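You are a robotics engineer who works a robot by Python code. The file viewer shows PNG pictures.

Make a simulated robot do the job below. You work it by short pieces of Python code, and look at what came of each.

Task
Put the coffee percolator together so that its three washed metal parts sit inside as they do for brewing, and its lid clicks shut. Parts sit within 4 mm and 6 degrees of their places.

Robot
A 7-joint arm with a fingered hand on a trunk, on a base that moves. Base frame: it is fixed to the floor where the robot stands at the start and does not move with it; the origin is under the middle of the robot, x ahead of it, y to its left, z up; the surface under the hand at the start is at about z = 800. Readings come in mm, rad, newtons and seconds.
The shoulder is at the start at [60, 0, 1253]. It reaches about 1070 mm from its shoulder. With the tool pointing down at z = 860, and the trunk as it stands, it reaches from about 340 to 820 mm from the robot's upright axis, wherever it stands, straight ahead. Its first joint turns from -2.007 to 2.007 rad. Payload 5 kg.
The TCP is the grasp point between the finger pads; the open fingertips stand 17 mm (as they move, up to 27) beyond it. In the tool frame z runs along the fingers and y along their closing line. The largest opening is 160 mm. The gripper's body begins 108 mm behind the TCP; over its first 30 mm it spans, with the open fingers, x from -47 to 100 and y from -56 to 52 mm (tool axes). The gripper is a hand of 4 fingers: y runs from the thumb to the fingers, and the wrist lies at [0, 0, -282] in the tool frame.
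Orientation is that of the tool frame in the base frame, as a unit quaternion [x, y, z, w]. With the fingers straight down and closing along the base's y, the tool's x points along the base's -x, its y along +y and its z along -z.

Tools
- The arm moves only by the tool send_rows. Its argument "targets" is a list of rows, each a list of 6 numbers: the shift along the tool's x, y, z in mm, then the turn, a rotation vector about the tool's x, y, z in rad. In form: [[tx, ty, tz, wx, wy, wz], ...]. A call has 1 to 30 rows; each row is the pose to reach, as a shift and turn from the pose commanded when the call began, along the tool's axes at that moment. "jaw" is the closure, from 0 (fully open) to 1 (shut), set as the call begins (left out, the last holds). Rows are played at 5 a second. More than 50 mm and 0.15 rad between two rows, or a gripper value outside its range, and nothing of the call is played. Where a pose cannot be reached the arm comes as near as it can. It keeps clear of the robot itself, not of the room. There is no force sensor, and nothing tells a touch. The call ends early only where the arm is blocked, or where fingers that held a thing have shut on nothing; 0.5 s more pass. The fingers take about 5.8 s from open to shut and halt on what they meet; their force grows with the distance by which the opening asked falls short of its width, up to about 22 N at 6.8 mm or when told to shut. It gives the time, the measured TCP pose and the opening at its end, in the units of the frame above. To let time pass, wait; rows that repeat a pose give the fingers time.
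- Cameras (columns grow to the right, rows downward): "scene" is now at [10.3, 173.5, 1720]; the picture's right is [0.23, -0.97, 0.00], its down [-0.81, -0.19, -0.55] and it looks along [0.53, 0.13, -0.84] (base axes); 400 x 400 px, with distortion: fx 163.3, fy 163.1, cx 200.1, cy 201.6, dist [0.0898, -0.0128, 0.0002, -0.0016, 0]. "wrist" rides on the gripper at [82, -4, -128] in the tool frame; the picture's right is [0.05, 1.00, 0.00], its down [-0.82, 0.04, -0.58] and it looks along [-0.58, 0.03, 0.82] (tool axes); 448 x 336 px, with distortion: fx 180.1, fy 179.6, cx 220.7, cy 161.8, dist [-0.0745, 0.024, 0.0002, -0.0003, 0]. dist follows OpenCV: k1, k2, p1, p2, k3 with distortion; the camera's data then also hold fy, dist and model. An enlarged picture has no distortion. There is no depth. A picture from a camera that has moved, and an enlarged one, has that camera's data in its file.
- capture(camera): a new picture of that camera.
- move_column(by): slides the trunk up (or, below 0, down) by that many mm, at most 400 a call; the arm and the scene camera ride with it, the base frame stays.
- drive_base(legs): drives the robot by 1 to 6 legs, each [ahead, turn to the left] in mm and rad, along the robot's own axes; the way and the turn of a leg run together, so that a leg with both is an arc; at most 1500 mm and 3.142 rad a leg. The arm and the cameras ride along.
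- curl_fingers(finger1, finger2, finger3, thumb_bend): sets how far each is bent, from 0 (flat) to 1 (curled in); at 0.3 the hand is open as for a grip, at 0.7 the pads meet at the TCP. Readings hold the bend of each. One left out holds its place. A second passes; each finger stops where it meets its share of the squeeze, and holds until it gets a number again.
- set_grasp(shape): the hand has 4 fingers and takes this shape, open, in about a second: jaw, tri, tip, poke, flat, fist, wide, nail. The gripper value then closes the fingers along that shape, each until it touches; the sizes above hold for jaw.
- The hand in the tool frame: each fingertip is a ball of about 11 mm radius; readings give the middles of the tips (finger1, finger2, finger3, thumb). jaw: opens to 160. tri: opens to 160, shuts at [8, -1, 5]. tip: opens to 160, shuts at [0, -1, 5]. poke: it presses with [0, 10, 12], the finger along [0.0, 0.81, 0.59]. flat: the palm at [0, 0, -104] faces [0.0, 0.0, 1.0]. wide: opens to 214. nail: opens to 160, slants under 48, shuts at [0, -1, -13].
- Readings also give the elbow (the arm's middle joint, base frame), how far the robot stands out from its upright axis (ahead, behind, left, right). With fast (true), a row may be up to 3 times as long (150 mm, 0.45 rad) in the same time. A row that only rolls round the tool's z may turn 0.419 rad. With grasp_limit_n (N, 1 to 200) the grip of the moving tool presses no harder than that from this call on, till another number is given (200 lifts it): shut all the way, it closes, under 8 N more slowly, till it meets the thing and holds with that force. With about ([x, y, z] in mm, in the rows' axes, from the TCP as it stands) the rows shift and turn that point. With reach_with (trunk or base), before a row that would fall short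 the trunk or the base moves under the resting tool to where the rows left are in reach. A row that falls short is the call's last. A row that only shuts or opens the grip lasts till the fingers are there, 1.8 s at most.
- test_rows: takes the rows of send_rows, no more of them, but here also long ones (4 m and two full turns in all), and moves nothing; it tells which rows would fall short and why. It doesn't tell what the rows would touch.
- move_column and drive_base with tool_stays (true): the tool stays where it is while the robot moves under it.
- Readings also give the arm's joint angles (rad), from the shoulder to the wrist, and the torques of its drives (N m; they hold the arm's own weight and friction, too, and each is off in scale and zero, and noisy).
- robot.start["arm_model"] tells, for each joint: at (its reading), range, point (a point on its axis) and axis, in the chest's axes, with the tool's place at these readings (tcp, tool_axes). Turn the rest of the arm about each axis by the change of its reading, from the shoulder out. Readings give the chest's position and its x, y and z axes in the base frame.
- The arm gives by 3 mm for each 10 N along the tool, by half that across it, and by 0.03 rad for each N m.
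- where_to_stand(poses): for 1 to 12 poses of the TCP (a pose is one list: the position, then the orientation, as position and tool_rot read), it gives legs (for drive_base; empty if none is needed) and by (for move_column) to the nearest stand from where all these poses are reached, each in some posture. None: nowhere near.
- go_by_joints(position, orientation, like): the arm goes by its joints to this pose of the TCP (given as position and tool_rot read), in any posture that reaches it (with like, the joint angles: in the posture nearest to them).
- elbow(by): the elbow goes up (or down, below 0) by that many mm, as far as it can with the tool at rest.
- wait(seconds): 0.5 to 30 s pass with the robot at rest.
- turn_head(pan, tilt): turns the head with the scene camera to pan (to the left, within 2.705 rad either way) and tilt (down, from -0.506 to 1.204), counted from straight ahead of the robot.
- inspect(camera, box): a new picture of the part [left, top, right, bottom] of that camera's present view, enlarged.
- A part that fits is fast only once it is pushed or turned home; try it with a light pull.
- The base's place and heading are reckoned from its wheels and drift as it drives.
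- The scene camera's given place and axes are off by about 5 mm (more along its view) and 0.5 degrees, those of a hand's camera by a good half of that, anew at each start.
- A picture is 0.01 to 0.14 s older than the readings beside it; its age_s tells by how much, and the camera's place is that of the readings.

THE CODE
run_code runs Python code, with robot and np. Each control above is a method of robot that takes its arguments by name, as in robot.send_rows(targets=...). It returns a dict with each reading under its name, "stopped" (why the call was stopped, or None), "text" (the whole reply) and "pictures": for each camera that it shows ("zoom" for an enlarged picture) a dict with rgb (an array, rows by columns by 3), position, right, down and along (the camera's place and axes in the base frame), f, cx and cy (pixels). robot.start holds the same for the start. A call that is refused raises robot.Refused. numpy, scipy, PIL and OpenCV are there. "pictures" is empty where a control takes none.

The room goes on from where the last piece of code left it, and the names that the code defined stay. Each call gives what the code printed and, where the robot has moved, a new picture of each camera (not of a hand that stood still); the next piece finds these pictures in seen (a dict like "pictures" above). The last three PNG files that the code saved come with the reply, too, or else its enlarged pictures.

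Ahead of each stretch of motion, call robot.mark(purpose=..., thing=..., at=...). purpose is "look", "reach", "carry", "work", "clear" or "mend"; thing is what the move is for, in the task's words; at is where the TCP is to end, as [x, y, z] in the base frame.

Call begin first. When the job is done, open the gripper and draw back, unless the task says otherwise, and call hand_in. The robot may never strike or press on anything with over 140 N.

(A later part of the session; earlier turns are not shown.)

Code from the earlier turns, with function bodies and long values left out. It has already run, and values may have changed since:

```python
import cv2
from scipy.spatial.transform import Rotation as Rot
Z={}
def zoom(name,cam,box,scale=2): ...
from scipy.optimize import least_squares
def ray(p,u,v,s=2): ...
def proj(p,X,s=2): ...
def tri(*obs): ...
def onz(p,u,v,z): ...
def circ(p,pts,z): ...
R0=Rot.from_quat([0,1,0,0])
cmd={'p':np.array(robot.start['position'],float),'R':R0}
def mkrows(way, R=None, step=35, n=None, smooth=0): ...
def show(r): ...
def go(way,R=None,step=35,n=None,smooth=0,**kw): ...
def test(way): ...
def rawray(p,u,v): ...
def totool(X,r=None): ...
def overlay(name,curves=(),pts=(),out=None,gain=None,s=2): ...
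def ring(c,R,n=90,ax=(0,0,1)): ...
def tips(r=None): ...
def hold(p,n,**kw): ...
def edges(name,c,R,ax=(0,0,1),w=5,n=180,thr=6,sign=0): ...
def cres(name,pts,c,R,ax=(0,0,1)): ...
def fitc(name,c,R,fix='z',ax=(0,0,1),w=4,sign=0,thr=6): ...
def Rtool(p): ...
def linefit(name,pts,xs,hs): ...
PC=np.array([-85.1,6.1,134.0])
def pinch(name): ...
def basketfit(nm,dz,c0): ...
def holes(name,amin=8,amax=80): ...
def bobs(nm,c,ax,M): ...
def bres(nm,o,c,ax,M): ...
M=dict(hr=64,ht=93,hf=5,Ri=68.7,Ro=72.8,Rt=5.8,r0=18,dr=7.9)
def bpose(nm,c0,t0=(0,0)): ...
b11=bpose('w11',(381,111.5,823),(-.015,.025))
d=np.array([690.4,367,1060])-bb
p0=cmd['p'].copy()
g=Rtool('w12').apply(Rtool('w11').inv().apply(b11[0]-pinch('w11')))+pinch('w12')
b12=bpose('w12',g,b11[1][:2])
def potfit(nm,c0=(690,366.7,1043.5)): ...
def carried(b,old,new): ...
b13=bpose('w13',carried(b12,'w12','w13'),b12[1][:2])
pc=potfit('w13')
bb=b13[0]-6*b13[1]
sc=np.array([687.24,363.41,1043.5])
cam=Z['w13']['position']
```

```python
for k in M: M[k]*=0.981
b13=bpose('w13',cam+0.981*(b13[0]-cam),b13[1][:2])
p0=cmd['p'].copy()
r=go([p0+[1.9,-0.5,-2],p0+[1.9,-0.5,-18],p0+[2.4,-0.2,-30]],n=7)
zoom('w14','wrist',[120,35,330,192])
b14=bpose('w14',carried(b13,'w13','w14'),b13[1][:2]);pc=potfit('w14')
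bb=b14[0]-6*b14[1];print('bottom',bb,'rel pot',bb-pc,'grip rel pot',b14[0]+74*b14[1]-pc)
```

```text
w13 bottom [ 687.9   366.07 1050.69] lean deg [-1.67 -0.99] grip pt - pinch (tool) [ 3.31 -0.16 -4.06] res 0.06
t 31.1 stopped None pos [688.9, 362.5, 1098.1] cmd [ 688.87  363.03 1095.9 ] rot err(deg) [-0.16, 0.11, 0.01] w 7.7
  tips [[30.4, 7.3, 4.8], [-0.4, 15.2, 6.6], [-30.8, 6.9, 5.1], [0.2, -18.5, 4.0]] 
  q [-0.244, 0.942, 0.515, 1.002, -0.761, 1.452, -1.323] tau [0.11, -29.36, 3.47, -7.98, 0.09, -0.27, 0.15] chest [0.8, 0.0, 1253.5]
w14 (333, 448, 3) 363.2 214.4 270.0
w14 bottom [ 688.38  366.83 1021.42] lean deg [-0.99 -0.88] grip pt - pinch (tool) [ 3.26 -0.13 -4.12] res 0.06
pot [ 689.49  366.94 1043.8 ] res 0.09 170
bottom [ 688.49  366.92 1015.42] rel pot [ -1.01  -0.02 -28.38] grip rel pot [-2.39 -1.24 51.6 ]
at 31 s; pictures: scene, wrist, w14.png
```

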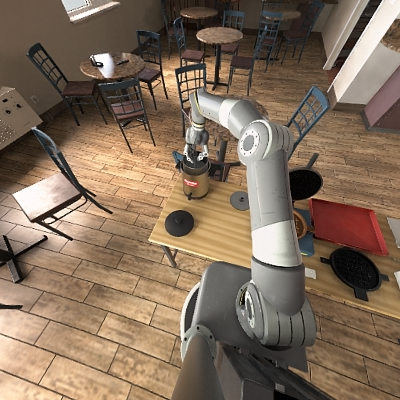

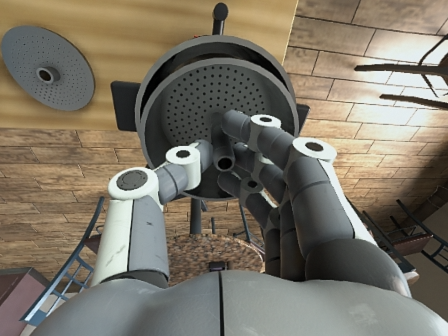

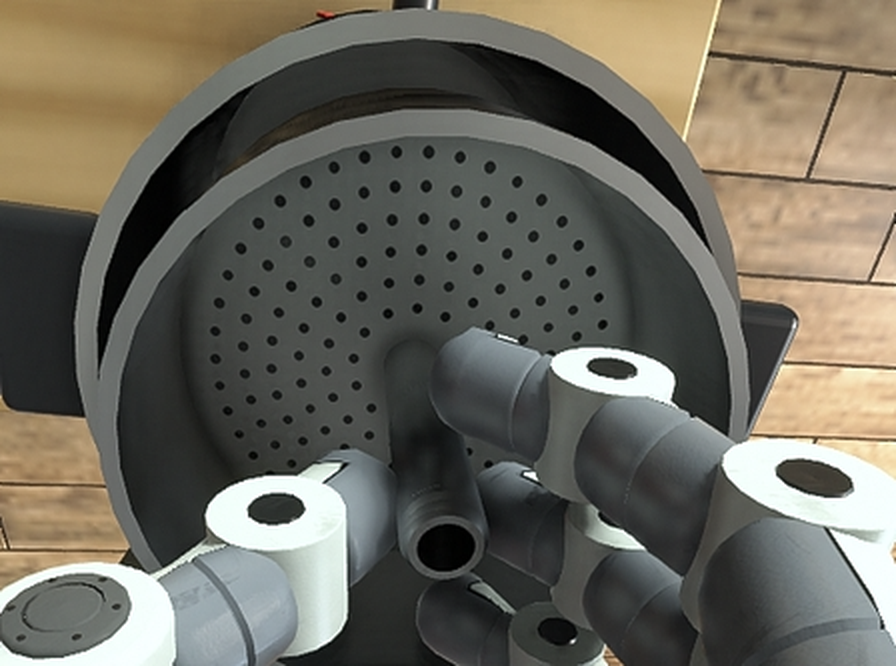

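```python
def onx(u,v,x):
    p=seen['wrist'];o,d=rawray(p,u,v);Rt=Rtool(p);dt=Rt.inv().apply(d);P=dt*((x-85.1)/dt[0]);return Rt.apply(P-PC)
print('thumb pip',onx(131,179,14),'outer',onx(106,187,14),'f1 pip',onx(316,147,41),'outer',onx(337,153,41))
print(pinch('w14')-pc)
```

```text
thumb pip [-14.03 -60.63  48.76] outer [-14.03 -72.52  55.22] f1 pip [-41.11  40.11  58.86] outer [-41.12  48.45  64.79]
[ 0.88 -0.69 47.52]
at 31 s; pictures: none, as the robot has not moved
```

```python
p0=cmd['p'].copy()
r=go([p0+[1.2,1.2,-25],p0+[1.2,1.2,-85]],n=10)
zoom('w15','wrist',[90,15,360,217])
b15=bpose('w15',carried(b14,'w14','w15'),(0,0));pc=potfit('w15')
bb=b15[0]-6*b15[1];print('bottom',bb,'rel pot',bb-pc,'grip rel pot',b15[0]+74*b15[1]-pc)
zoom('w15b','wrist',[188,135,263,191])
zoom('s15','scene',[162,135,229,202])
```

```text
t 33.5 stopped None pos [689.4, 364.4, 1012.0] cmd [ 690.07  364.23 1010.9 ] rot err(deg) [-0.16, 0.11, 0.12] w 7.7
  tips [[30.4, 7.3, 4.8], [-0.4, 15.2, 6.6], [-30.8, 6.9, 5.1], [0.2, -18.5, 4.0]] 
  q [-0.244, 1.038, 0.501, 1.052, -0.74, 1.281, -1.246] tau [0.51, -28.78, 4.73, -8.09, 0.19, -0.22, 0.18] chest [0.7, -0.2, 1253.5]
w15 (333, 448, 3) 279.8 216.5 242.9
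w15 bottom [687.42 366.81 935.65] lean deg [0.03 0.05] grip pt - pinch (tool) [ 3.21 -0.08 -4.24] res 0.1
pot [ 688.68  366.3  1042.46] res 0.08 186
bottom [687.42 366.8  929.65] rel pot [  -1.26    0.5  -112.81] grip rel pot [ -1.21   0.57 -32.81]
w15b (333, 448, 3) 1061.0 195.2 158.9
s15 (400, 400, 3) 978.2 226.9 395.6
at 33 s; pictures: scene, wrist, w15.png, w15b.png, s15.png
```

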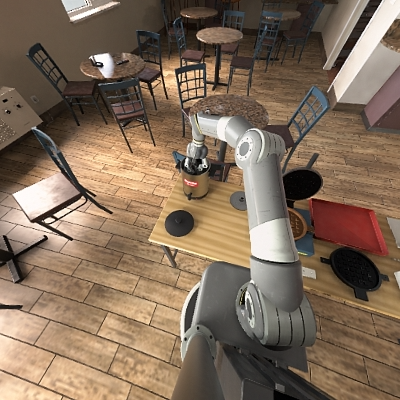

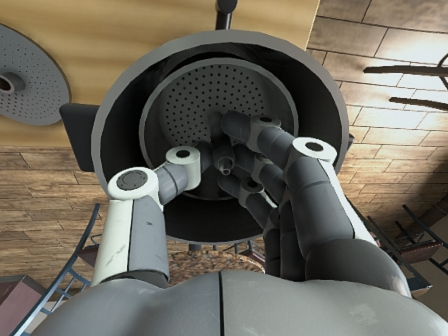

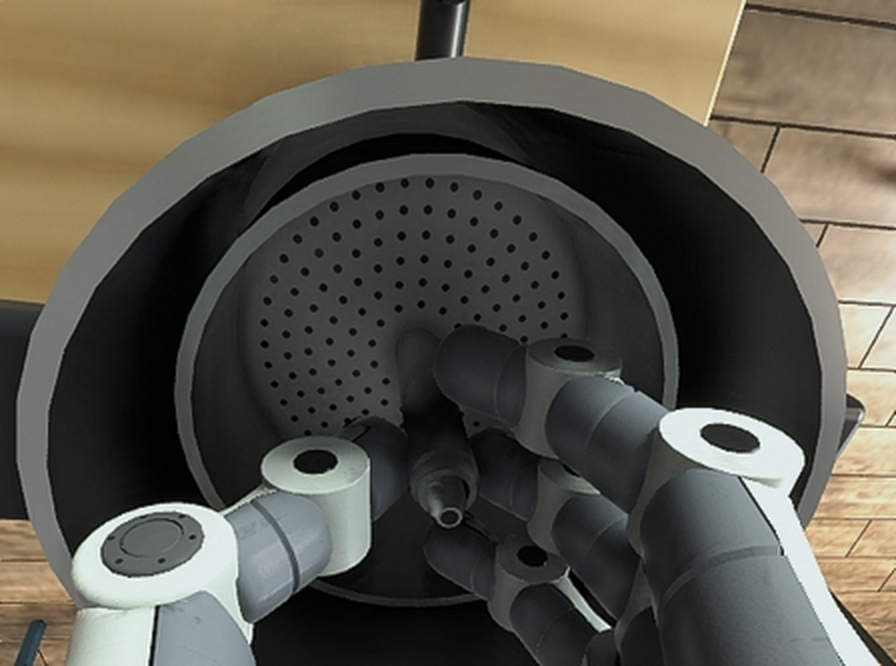

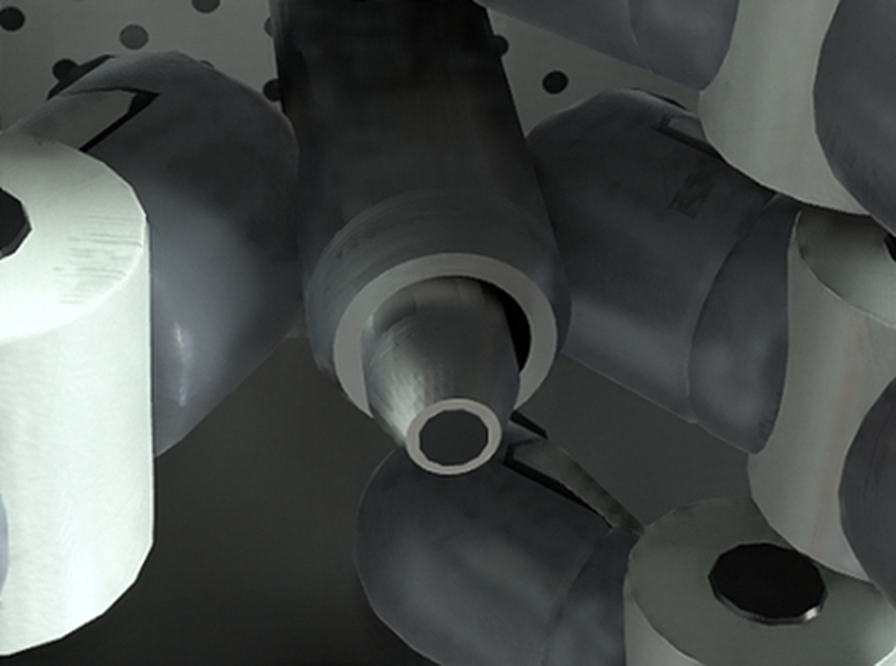

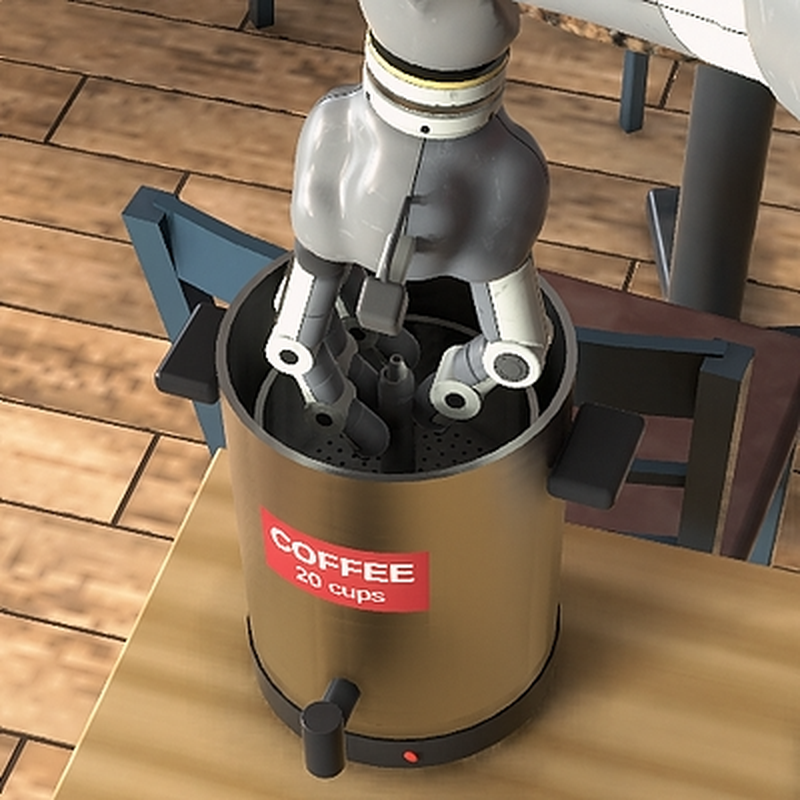

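```python
r=go([cmd['p']+[0,0,-3]],n=2)
zoom('w16','wrist',[90,15,360,217])
b16=bpose('w16',carried(b15,'w15','w16'),(0,0));pc=potfit('w16');print('rel pot',b16[0]-6*b16[1]-pc)
robot.mark(purpose='clear',thing='basket',at=[690,364,1090])
r=hold(cmd['p'],1,jaw=0.83)
zoom('w17','wrist',[90,15,360,217])
b17=bpose('w17',b16[0],(0,0));pc=potfit('w17');print('rel pot',b17[0]-6*b17[1]-pc)
zoom('w17b','wrist',[188,135,263,191])
```

```text
t 34.2 stopped None pos [689.3, 364.5, 1011.6] cmd [ 690.07  364.23 1007.9 ] rot err(deg) [-0.16, 0.0, 0.0] w 7.8
  tips [[30.4, 7.3, 4.8], [-0.4, 15.2, 6.6], [-30.8, 6.9, 5.1], [0.2, -18.5, 4.0]] 
  q [-0.243, 1.04, 0.501, 1.054, -0.738, 1.276, -1.244] tau [-0.78, -25.76, 4.0, -7.14, -0.04, -0.18, 0.12] chest [0.5, -0.3, 1253.5]
w16 (333, 448, 3) 279.8 216.5 242.9
w16 bottom [687.39 366.73 935.45] lean deg [-0.02  0.01] grip pt - pinch (tool) [ 3.29  0.15 -5.44] res 0.1
pot [ 688.81  366.46 1042.25] res 0.07 185
rel pot [  -1.42    0.26 -112.8 ]
t 35.4 stopped None pos [689.0, 364.6, 1008.7] cmd [ 690.07  364.23 1007.9 ] rot err(deg) [-0.16, 0.11, 0.01] w 26.8
  tips [[29.7, 23.4, 6.3], [-0.1, 23.2, 7.5], [-30.0, 22.3, 6.5], [-1.1, -26.2, 3.8]] 
  q [-0.243, 1.042, 0.501, 1.054, -0.738, 1.272, -1.243] tau [0.9, -28.29, 3.83, -8.43, 0.08, -0.23, 0.24] chest [0.7, -0.2, 1253.5]
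w17 (333, 448, 3) 279.8 216.5 242.9
w17 bottom [687.84 366.27 936.78] lean deg [-0.04 -0.05] grip pt - pinch (tool) [ 3.24  0.42 -8.3 ] res 0.09
pot [ 689.18  365.78 1043.57] res 0.08 167
rel pot [  -1.34    0.49 -112.79]
w17b (333, 448, 3) 1061.0 195.2 158.9
at 35 s; pictures: scene, wrist, w16.png, w17.png, w17b.png
```

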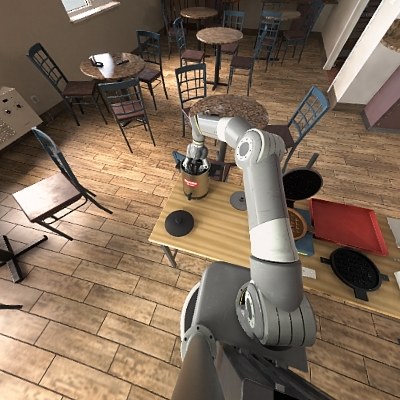

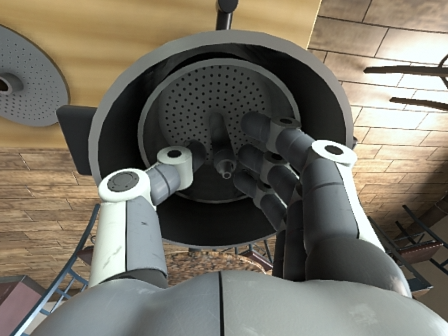

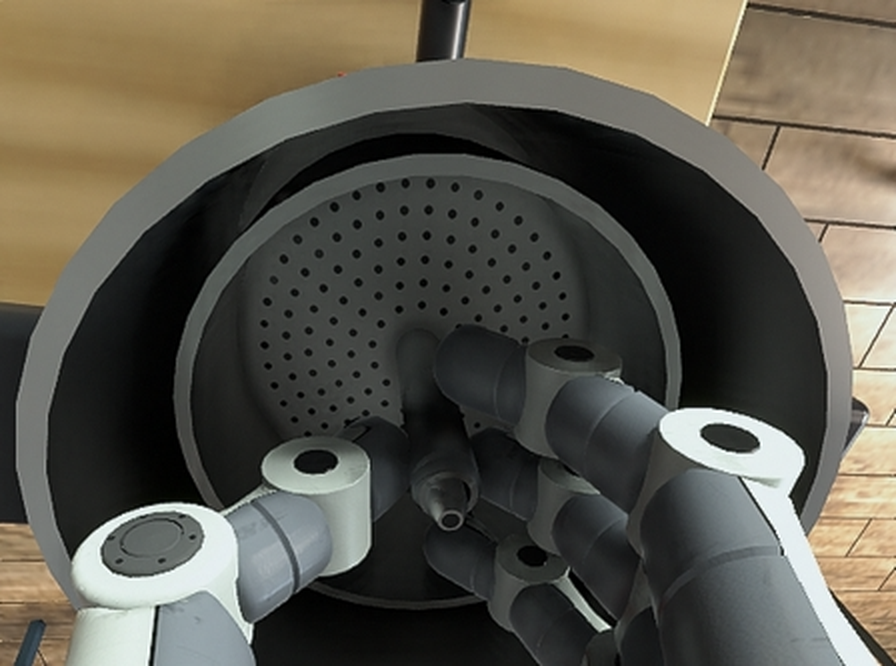

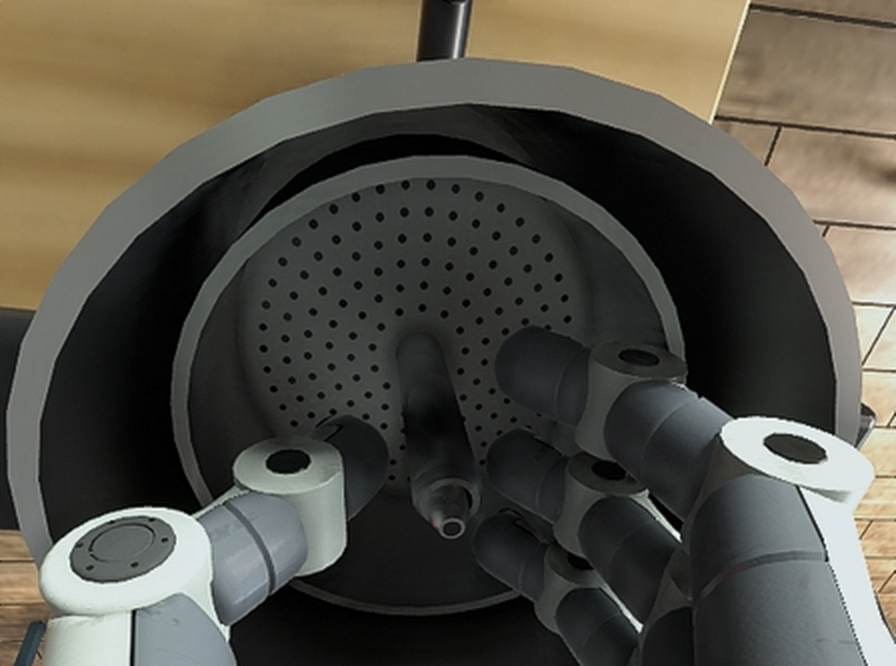

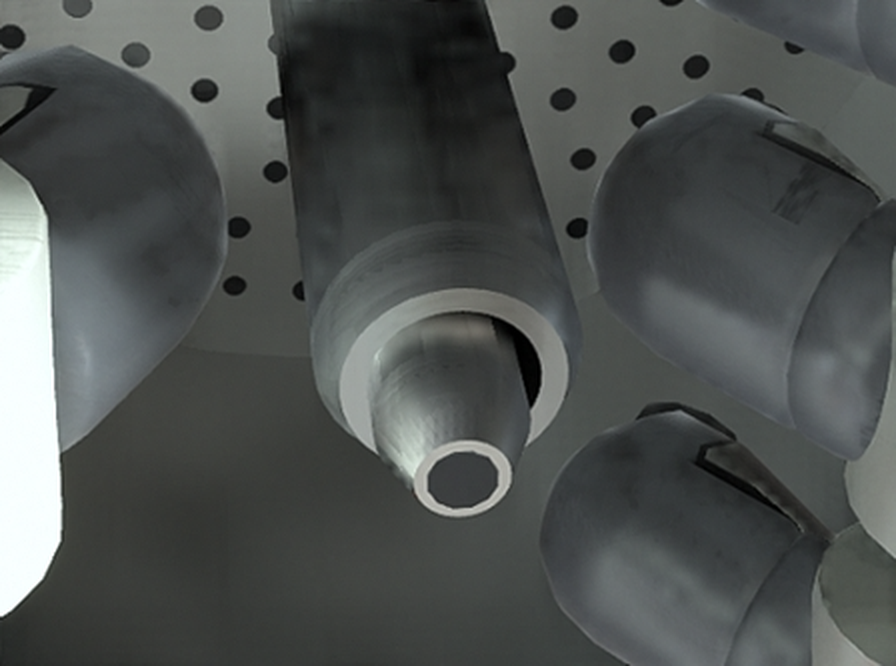

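```python
for k in M: M[k]/=0.981
o8=dict(p=[(130,228),(200,178),(300,140),(435,123),(580,143),(700,195),(770,265),(786,320),(760,405),(680,475),(560,525),(420,541),(300,528),(195,492)],ho=[(363,441),(390,413),(432,405),(480,417),(499,443),(475,470),(430,479),(385,467)],hi=[(384,443),(431,417),(478,443),(431,469)],hb=[(376,342),(400,322),(437,315),(475,322),(499,342)],sk=[(435,91),(300,107),(570,107),(690,157),(190,152)])
o6=dict(p=[(31,195),(55,110),(120,58),(200,44),(330,70),(450,133),(560,225),(640,335),(680,470),(660,560),(590,617),(510,631),(400,613),(280,550),(170,455),(80,335)],ho=[(263,365),(275,341),(305,334),(360,360),(389,413),(378,437),(350,444),(290,415)],hi=[(284,373),(311,352),(370,407),(343,427)])
def f(a):
    c=a[:2];zp,zh,Rp,Ro,Ri,zs=a[2:8];out=[]
    for nm,o in (('w8s',o8),('w6s',o6)):
        out+= [cres(nm,o['p'],[*c,zp],Rp),cres(nm,o['ho'],[*c,zh],Ro),cres(nm,o['hi'],[*c,zh],Ri)]
    out+=[cres('w8s',o8['hb'],[*c,a[8]],Ro),cres('w8s',o8['sk'],[*c,zs],Rp)]
    return np.concatenate(out)
s=least_squares(f,[676,48,806,828,76,14.5,9.6,798,806]);print(s.x,np.std(s.fun))
```

```text
[676.62  48.81 804.08 825.11  76.67  14.05   9.73 795.55 803.91] 0.6863475474351906
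at 35 s; pictures: none, as the robot has not moved
```

```python
PC=np.array([-86.7,6.5,136.3]);PINCH=np.array([-3.4,2.2,8.3])
Rs=Rot.from_rotvec([np.radians(3.8),0,0])*R0
g=np.array([676.6,48.2,818.3])-Rs.apply(PINCH);print(g)
p0=cmd['p'].copy()
robot.mark(purpose='reach',thing='spreader plate',at=[float(x) for x in g])
r=go([p0+[0,1,110],(676,120,1100),g+[0,0,150],g+[0,0,40]],R=Rs,n=22,smooth=40,jaw=0.72)
zoom('w18','wrist',[120,45,330,202])
print('pinch',pinch('w18'))
overlay('w18',[ring((676.6,48.2,804.5),76.7),ring((676.6,48.2,825.5),14.2)])
```

```text
[673.2   45.45 826.44]
t 40.3 stopped None pos [673.7, 45.2, 868.5] cmd [673.2   45.45 866.44] rot err(deg) [0.21, -0.0, 0.11] w 44.3
  tips [[30.2, 32.6, 6.2], [-0.5, 32.9, 6.9], [-29.9, 33.6, 6.1], [-0.4, -35.3, 4.5]] 
  q [0.257, 1.033, 0.433, 1.508, -0.684, 0.82, -1.44] tau [-0.05, -25.52, 4.63, -5.63, -0.01, -0.34, 0.19] chest [0.5, -0.4, 1252.8]
w18 (333, 448, 3) 364.4 214.3 248.8
pinch [676.71  48.19 858.42]
at 40 s; pictures: scene, wrist, w18.png, w18_o.png
```

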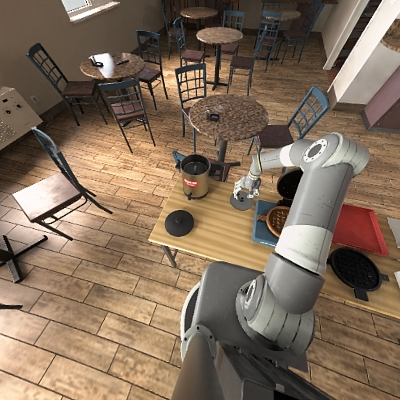

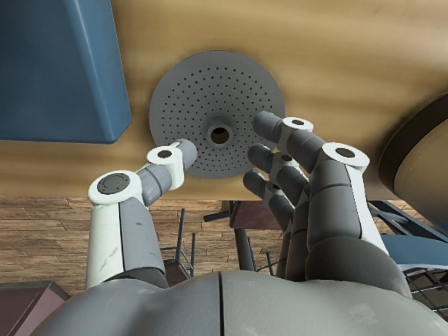

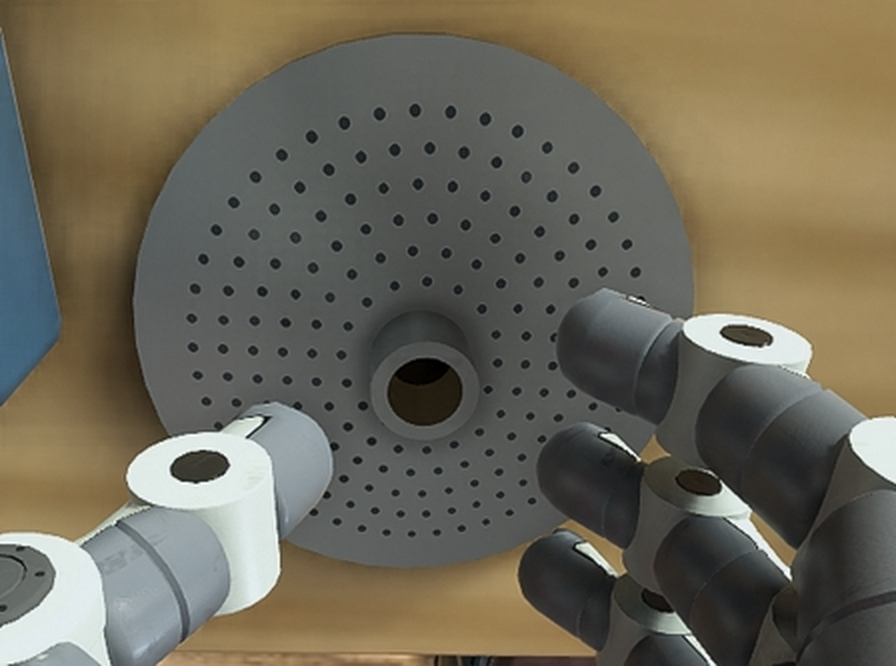

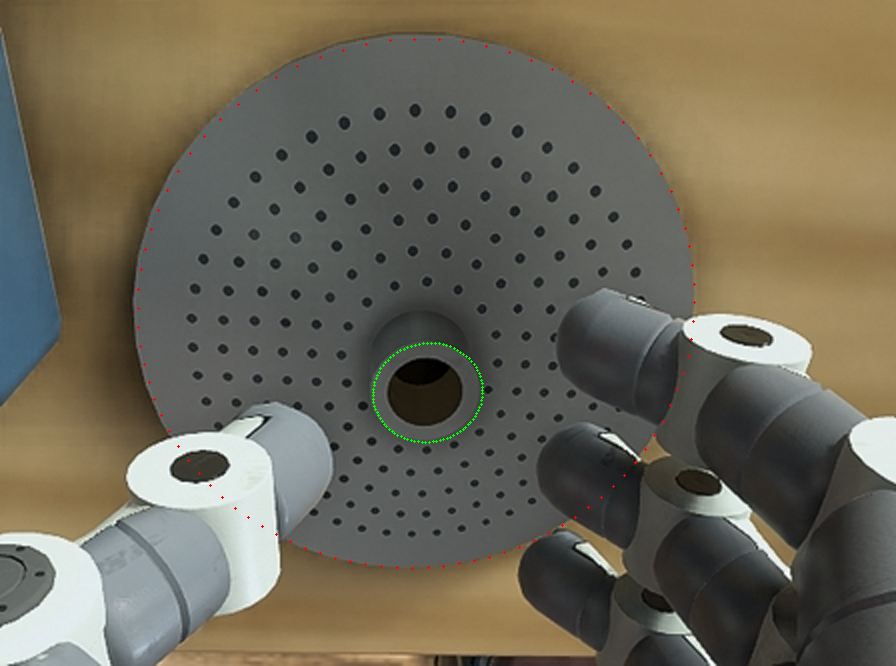

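```python
def holes(name,amin=5,amax=80,th=0.72):
    g=Z[name]['rgb'].astype(np.float32).mean(2)
    bg=cv2.medianBlur(g.astype(np.uint8),15).astype(np.float32)
    m=((g<th*bg)&(bg>25)).astype(np.uint8)
    n,lab,st,ce=cv2.connectedComponentsWithStats(m)
    ok=[i for i in range(1,n) if amin<=st[i,4]<=amax and st[i,4]>0.6*st[i,2]*st[i,3] and 0.6<st[i,2]/st[i,3]<1.7]
    return (ce[ok]+.5)*2-.5
S=dict(Rp=77,Ri=9.7,hh=21,r0=18.12,dr=8.06)
def sobs(nm,c,ax,S):
    ax=np.array(ax,float);ax/=np.linalg.norm(ax);c=np.array(c,float);o={}
    o['p']=edges(nm,c,S['Rp'],ax,4,thr=3);o['i']=edges(nm,c+ax*S['hh'],S['Ri'],ax,4,n=60,sign=1,thr=3)
    H=holes(nm);rr=cres(nm,H,c,0,ax);k=np.round((rr-S['r0'])/S['dr']);ok=(k>=0)&(k<=5);o['h']=H[ok];o['k']=k[ok];return o
def sres(nm,o,c,ax,S):
    ax=np.array(ax,float);ax/=np.linalg.norm(ax);c=np.array(c,float)
    return np.r_[cres(nm,o['p'],c,S['Rp'],ax),cres(nm,o['i'],c+ax*S['hh'],S['Ri'],ax),cres(nm,o['h'],c,S['r0']+S['dr']*o['k'],ax)]
o=sobs('w18',(676,47.6,805),(0,0,1),S);print({k:len(v) for k,v in o.items()})
ks=['Rp','Ri','hh','r0']
s=least_squares(lambda a:sres('w18',o,a[:3],(0,0,1),{**S,**dict(zip(ks,a[3:]))}),[676,47.6,805]+[S[k] for k in ks],loss='cauchy',f_scale=.25);print(s.x,np.median(abs(s.fun)))
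S.update(dict(zip(ks,s.x[3:])))
def spose(nm,c0,t0=(0,0)):
    a=np.r_[c0,t0]
    for it in range(4):
        o=sobs(nm,a[:3],(a[3],a[4],1),S)
        s=least_squares(lambda a:sres(nm,o,a[:3],(a[3],a[4],1),S),a,loss='cauchy',f_scale=1 if it<2 else .25,x_scale=[1,1,1,.01,.01]);a=s.x
    ax=np.r_[a[3:],1];ax/=np.linalg.norm(ax)
    print(nm,'plate',a[:3],'lean deg',np.degrees(a[3:]),'grip pt - pinch (tool)',Rtool(nm).inv().apply(a[:3]+ax*13.5-pinch(nm)),'res',round(np.median(abs(s.fun)),2))
    return a[:3],ax
s18=spose('w18',s.x[:3])
zoom('s18','scene',[162,143,229,210]);overlay('s18',gain=.6)
```

```text
{'p': 159, 'i': 60, 'h': 146, 'k': 146}
[676.32  47.5  804.12  77.21   9.74  20.82  22.09] 0.07542700469299035
w18 plate [676.32  47.47 804.15] lean deg [ 0.07 -0.16] grip pt - pinch (tool) [ 0.29 -3.64 40.62] res 0.06
s18 (400, 400, 3) 978.2 226.9 348.5
at 40 s; pictures: s18.png, s18_o.png
```

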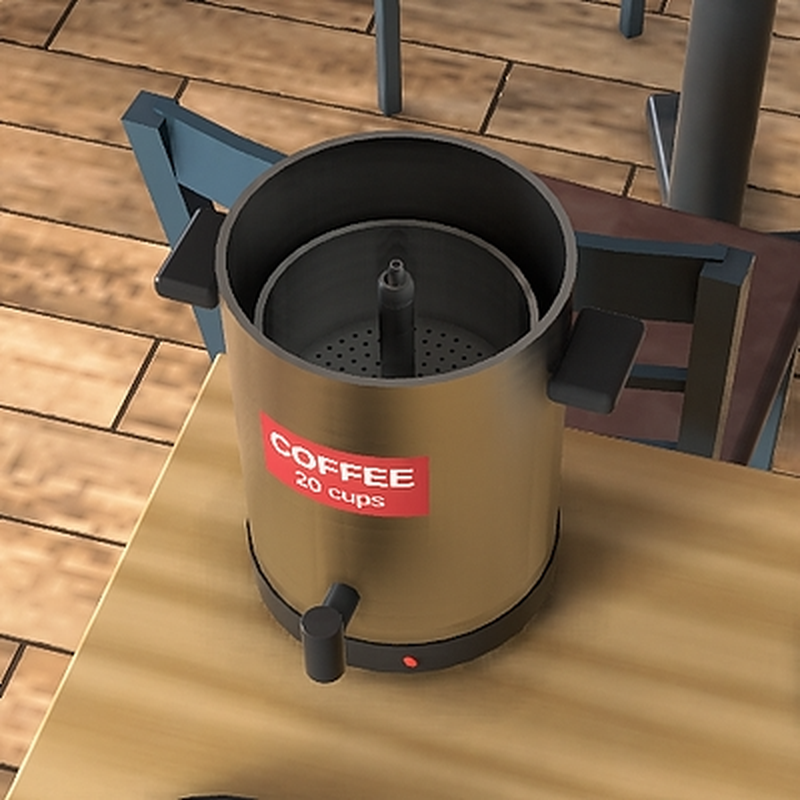

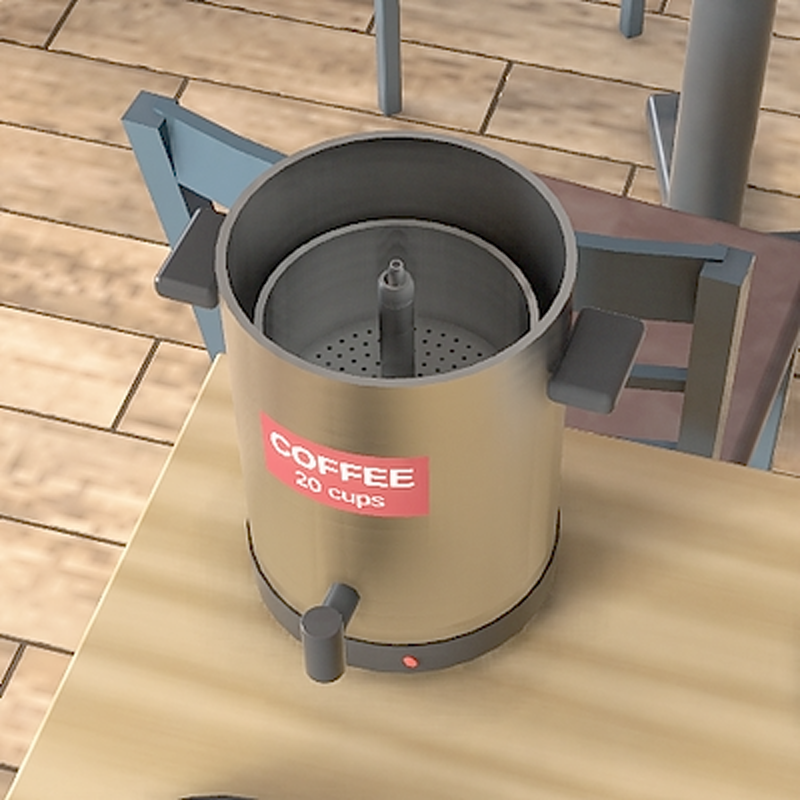

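```python
g=cmd['p']+np.array([676.3,47.3,818.3])-pinch('w18');print(g)
robot.mark(purpose='reach',thing='spreader plate',at=[float(x) for x in g])
r=go([g],n=5,jaw=0.76)
zoom('w19','wrist',[110,35,340,207])
s19=spose('w19',s18[0]);print(pinch('w19'))
```

```text
[672.79  44.57 826.31]
t 41.6 stopped None pos [672.6, 44.8, 828.8] cmd [672.79  44.57 826.31] rot err(deg) [0.1, 0.11, 0.12] w 38.2
  tips [[29.5, 29.8, 5.9], [0.1, 30.0, 6.0], [-30.4, 29.8, 5.9], [0.5, -31.8, 4.4]] 
  q [0.237, 1.105, 0.408, 1.475, -0.691, 0.77, -1.415] tau [-0.61, -23.25, 2.87, -5.57, 0.01, -0.2, 0.17] chest [0.3, -0.5, 1252.9]
w19 (333, 448, 3) 331.0 215.2 246.6
w19 plate [676.27  47.4  805.19] lean deg [-0.05 -0.13] grip pt - pinch (tool) [ 0.15 -0.53  2.29] res 0.07
[676.41  47.74 821.01]
at 42 s; pictures: scene, wrist, w19.png
```

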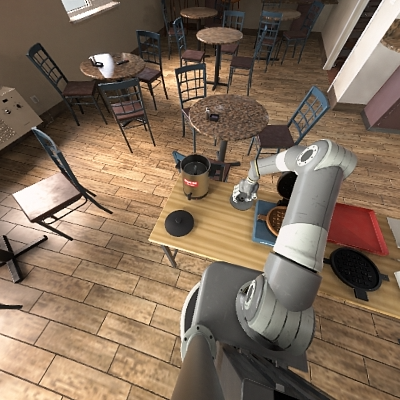

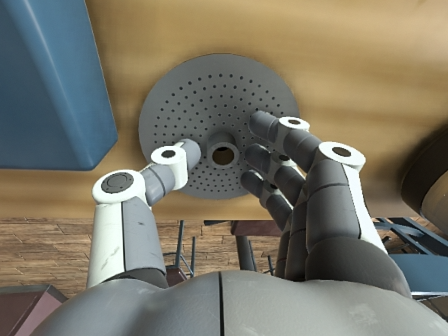

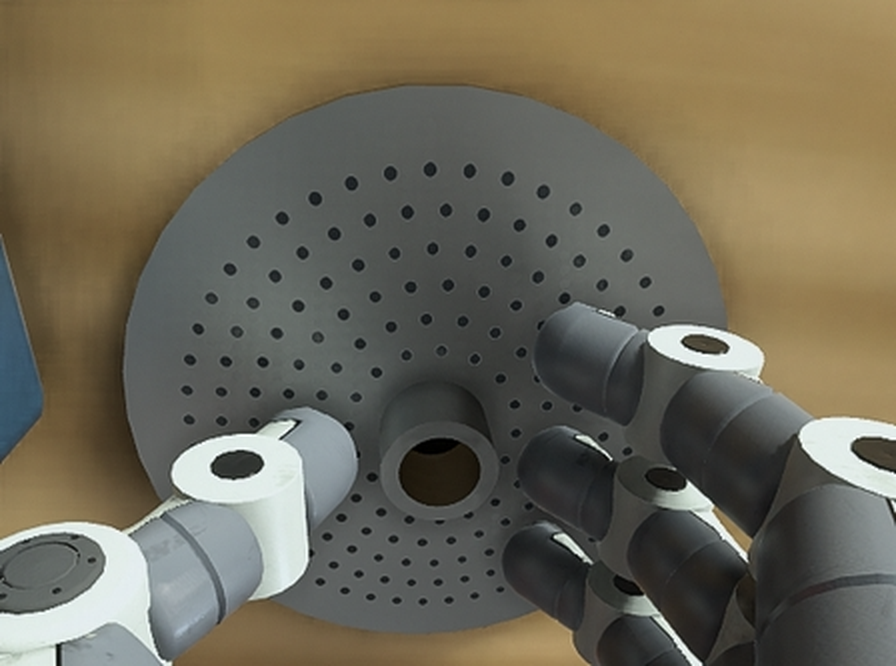

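```python
r=hold(cmd['p']+[0,0,2.0],9,jaw=1.0,grasp_limit_n=7)
zoom('w20','wrist',[110,35,340,207])
s20=spose('w20',s19[0]);print(pinch('w20'))
```

```text
t 43.8 stopped None pos [672.7, 44.9, 828.5] cmd [672.79  44.57 828.31] rot err(deg) [0.33, 0.11, 0.12] w 14.2
  tips [[30.2, 8.5, 4.9], [-0.5, 26.1, 7.2], [-29.5, 8.3, 5.4], [0.4, -22.2, 4.5]] 
  q [0.241, 1.105, 0.41, 1.477, -0.691, 0.768, -1.419] tau [0.56, -25.6, 4.24, -5.86, 0.07, -0.18, 0.15] chest [0.7, -0.4, 1252.8]
w20 (333, 448, 3) 331.0 215.2 246.6
w20 plate [676.17  50.95 806.03] lean deg [0.08 0.02] grip pt - pinch (tool) [0.52 2.73 2.09] res 0.07
[676.72  48.08 821.43]
at 44 s; pictures: scene, wrist, w20.png
```

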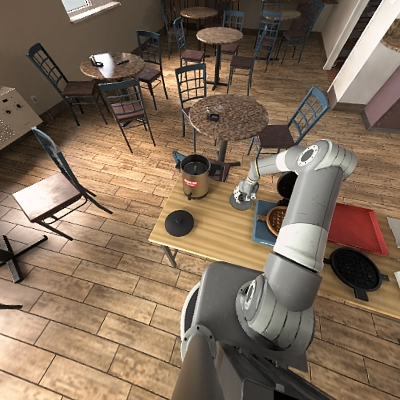

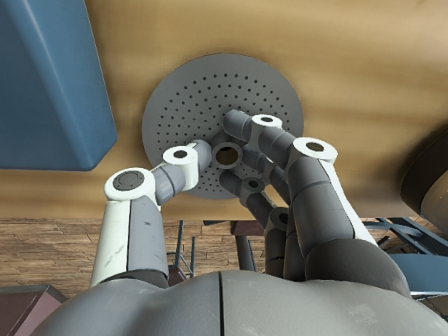

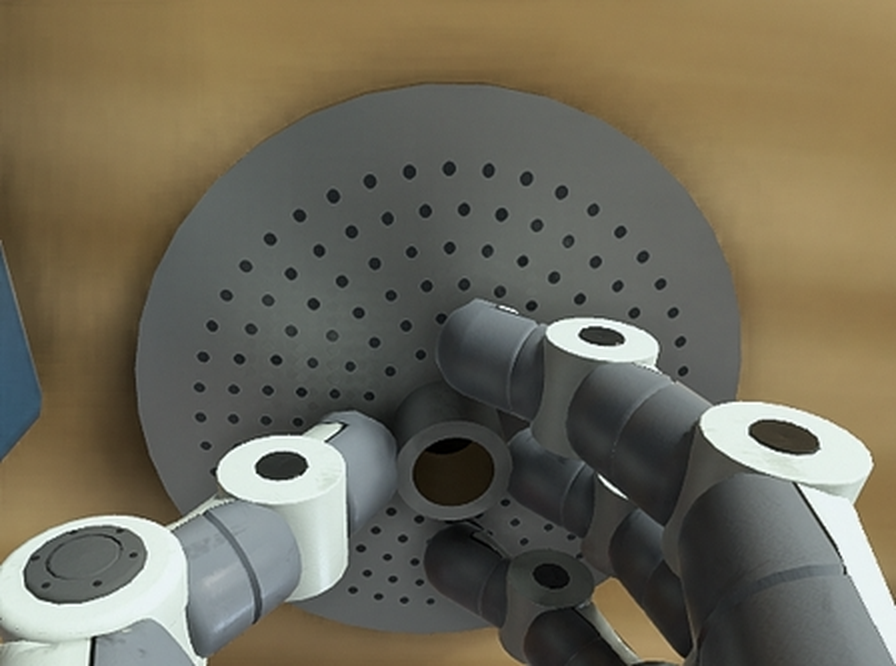

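```python
robot.mark(purpose='carry',thing='spreader plate',at=[686,361,1023])
r=go([cmd['p']+[0,0,25]],n=4)
zoom('w21','wrist',[110,35,340,207])
s21=spose('w21',carried(s20,'w20','w21'))
slip=np.linalg.norm(s21[0]-carried(s20,'w20','w21'));print('slip',slip)
if slip<1.5:
    d=np.array([689.7,366,1068])-s21[0];p0=cmd['p'].copy()
    r=go([p0+[0,10,130],p0+[2,60,d[2]+12],p0+[0.9*d[0],0.9*d[1],d[2]+12],p0+d],n=18,smooth=45)
    zoom('w22','wrist',[110,35,340,207])
    s22=spose('w22',carried(s21,'w21','w22'),s21[1][:2]);pc=potfit('w22');print('rel',s22[0]-pc)
    zoom('s22','scene',[162,130,229,197])
```

```text
t 45.1 stopped None pos [672.3, 44.1, 855.1] cmd [672.79  44.57 853.31] rot err(deg) [0.21, 0.11, 0.0] w 11.9
  tips [[30.2, 7.0, 4.2], [-0.5, 26.1, 7.2], [-31.0, 7.5, 4.4], [0.4, -22.2, 4.5]] 
  q [0.251, 1.054, 0.422, 1.501, -0.684, 0.799, -1.433] tau [-0.2, -25.62, 3.88, -6.21, 0.01, -0.1, 0.15] chest [0.8, -0.4, 1252.8]
w21 (333, 448, 3) 331.0 215.2 246.6
w21 plate [676.37  51.35 829.24] lean deg [0.29 0.51] grip pt - pinch (tool) [0.65 2.69 2.79] res 0.09
slip 0.7234925613066442
t 49.1 stopped None pos [685.4, 358.7, 1092.6] cmd [ 686.12  359.22 1092.07] rot err(deg) [0.1, 0.23, 0.12] w 12.3
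  tips [[29.4, 5.8, 5.5], [0.2, 25.6, 7.5], [-30.3, 6.0, 3.7], [0.4, -22.2, 4.5]] 
  q [-0.264, 0.942, 0.492, 1.005, -0.777, 1.47, -1.321] tau [0.61, -28.19, 3.64, -7.95, 0.11, -0.26, 0.2] chest [0.8, -0.2, 1253.4]
w22 (333, 448, 3) 331.0 215.2 246.6
w22 plate [ 686.96  365.78 1067.96] lean deg [ 0.1  -0.34] grip pt - pinch (tool) [0.72 2.37 2.59] res 0.08
pot [ 689.38  366.94 1043.16] res 0.12 138
rel [-2.41 -1.16 24.8 ]
s22 (400, 400, 3) 978.2 226.9 424.9
at 49 s; pictures: scene, wrist, w21.png, w22.png, s22.png
```

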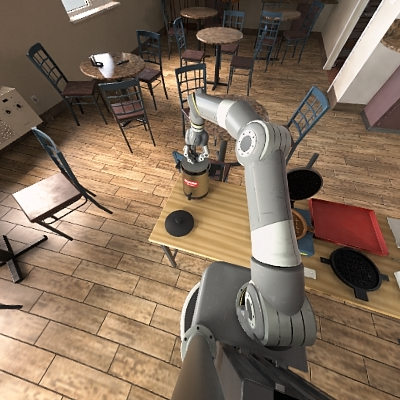

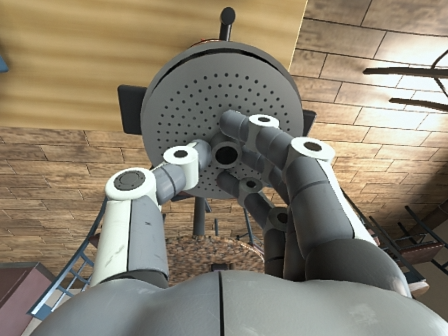

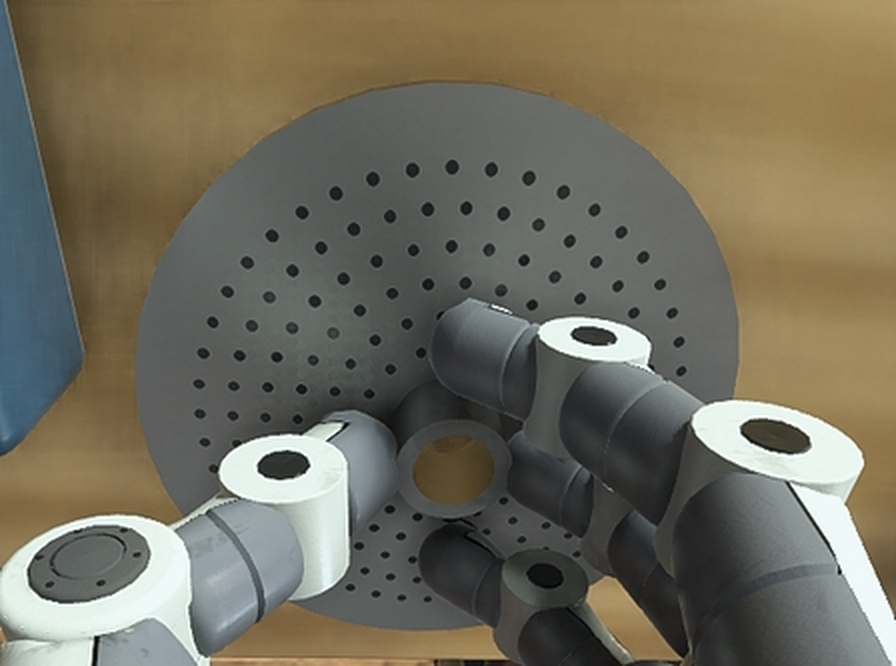

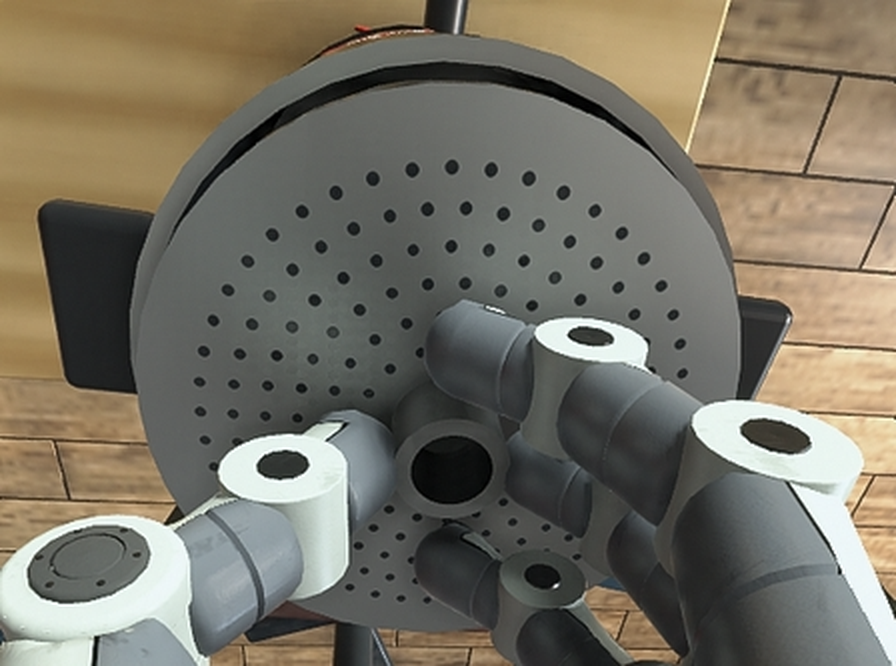

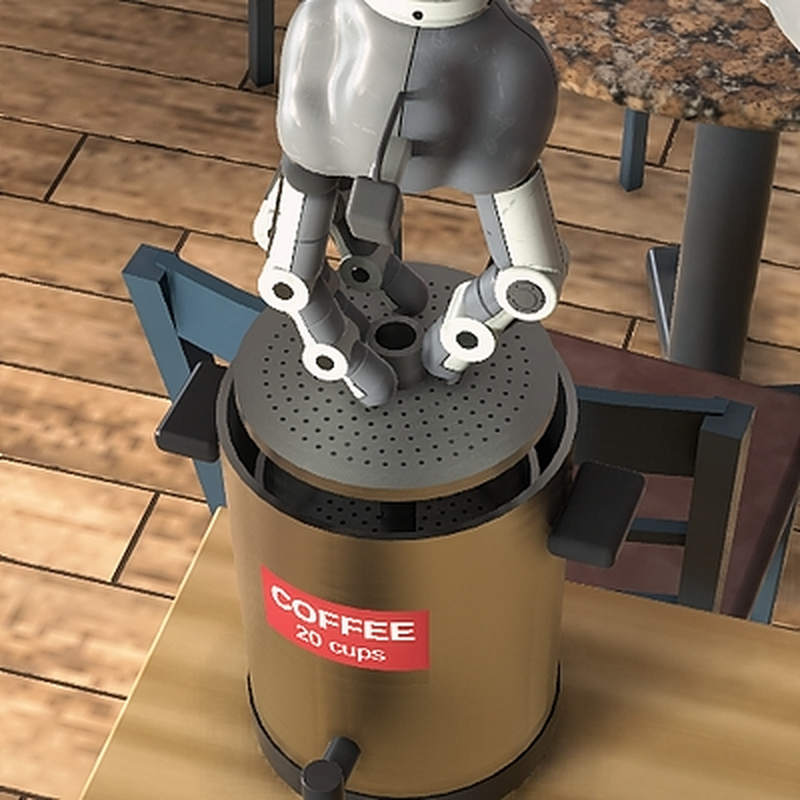

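```python
p0=cmd['p'].copy()
r=go([p0+[2.7,1.8,-10],p0+[2.7,1.8,-35]],n=5)
zoom('w23','wrist',[110,35,340,207])
s23=spose('w23',carried(s22,'w22','w23'),s22[1][:2]);pc=potfit('w23');print('rel',s23[0]-pc)
print('thumb pip',onx(130,180,14)+pinch('w23')-pc)
```

```text
t 50.4 stopped None pos [687.8, 361.7, 1058.2] cmd [ 688.82  361.02 1057.07] rot err(deg) [0.1, -0.0, 0.11] w 12.3
  tips [[29.4, 5.8, 5.5], [0.2, 25.6, 7.5], [-30.3, 6.0, 3.7], [0.4, -22.2, 4.5]] 
  q [-0.264, 0.986, 0.487, 1.016, -0.768, 1.403, -1.293] tau [0.79, -28.67, 4.08, -8.6, 0.04, -0.3, 0.2] chest [0.8, -0.1, 1253.4]
w23 (333, 448, 3) 331.0 215.2 246.6
w23 plate [ 691.32  367.14 1033.39] lean deg [ 0.   -0.43] grip pt - pinch (tool) [0.72 2.37 2.58] res 0.07
pot [ 690.48  366.57 1043.55] res 0.08 220
rel [  0.85   0.57 -10.17]
thumb pip [-13.73 -61.94  59.69]
at 50 s; pictures: scene, wrist, w23.png
```

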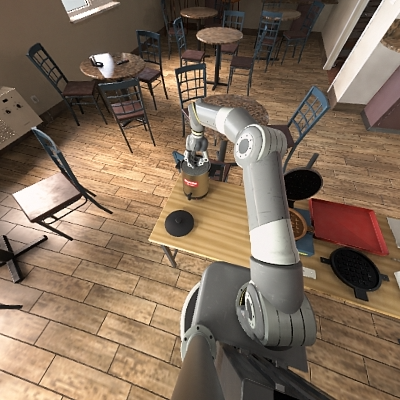

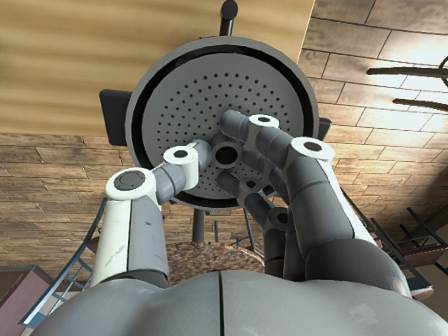

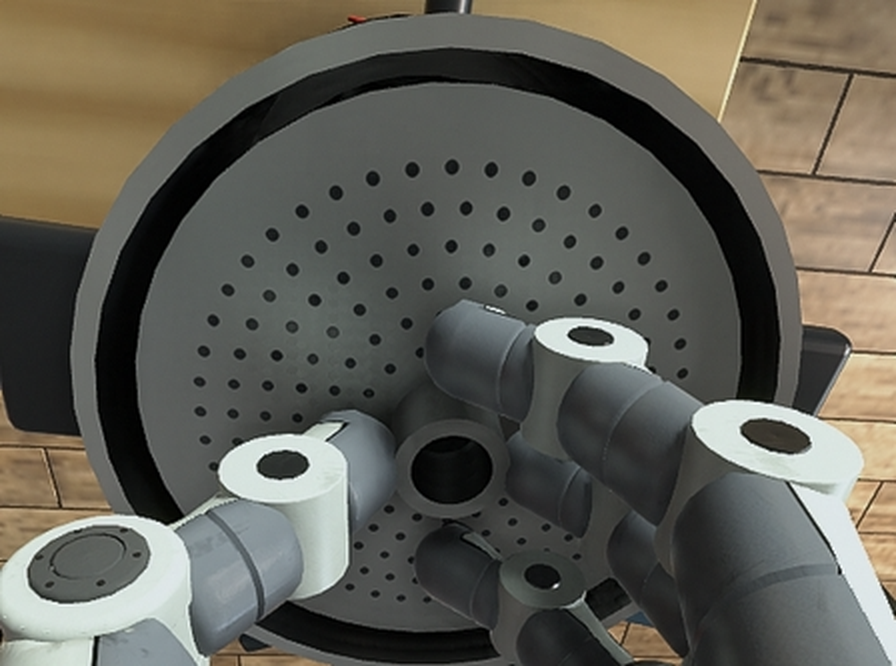

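```python
p0=cmd['p'].copy()
r=go([p0+[-0.4,0,-4],p0+[-0.4,0,-34.5]],n=7)
zoom('w24','wrist',[90,15,360,217])
s24=spose('w24',carried(s23,'w23','w24'),s23[1][:2]);pc=potfit('w24');print('rel',s24[0]-pc)
zoom('w24b','wrist',[188,135,263,191])
zoom('s24','scene',[162,135,229,202])
```

```text
t 52.3 stopped None pos [687.0, 361.1, 1025.2] cmd [ 688.42  361.02 1022.57] rot err(deg) [0.1, 0.0, 0.0] w 12.5
  tips [[29.4, 5.8, 5.5], [0.2, 25.6, 7.5], [-30.3, 6.0, 3.7], [0.4, -22.2, 4.5]] 
  q [-0.253, 1.026, 0.503, 1.038, -0.778, 1.337, -1.253] tau [-1.3, -28.51, 3.17, -8.42, -0.12, -0.2, 0.16] chest [0.7, -0.2, 1253.1]
w24 (333, 448, 3) 279.8 216.5 242.9
w24 plate [690.79 365.41 999.36] lean deg [ 0.04 -0.14] grip pt - pinch (tool) [0.74 2.28 2.38] res 0.1
pot [ 690.41  365.17 1042.88] res 0.08 167
rel [  0.38   0.24 -43.52]
w24b (333, 448, 3) 1061.0 195.2 158.9
s24 (400, 400, 3) 978.2 226.9 395.6
at 52 s; pictures: scene, wrist, w24.png, w24b.png, s24.png
```

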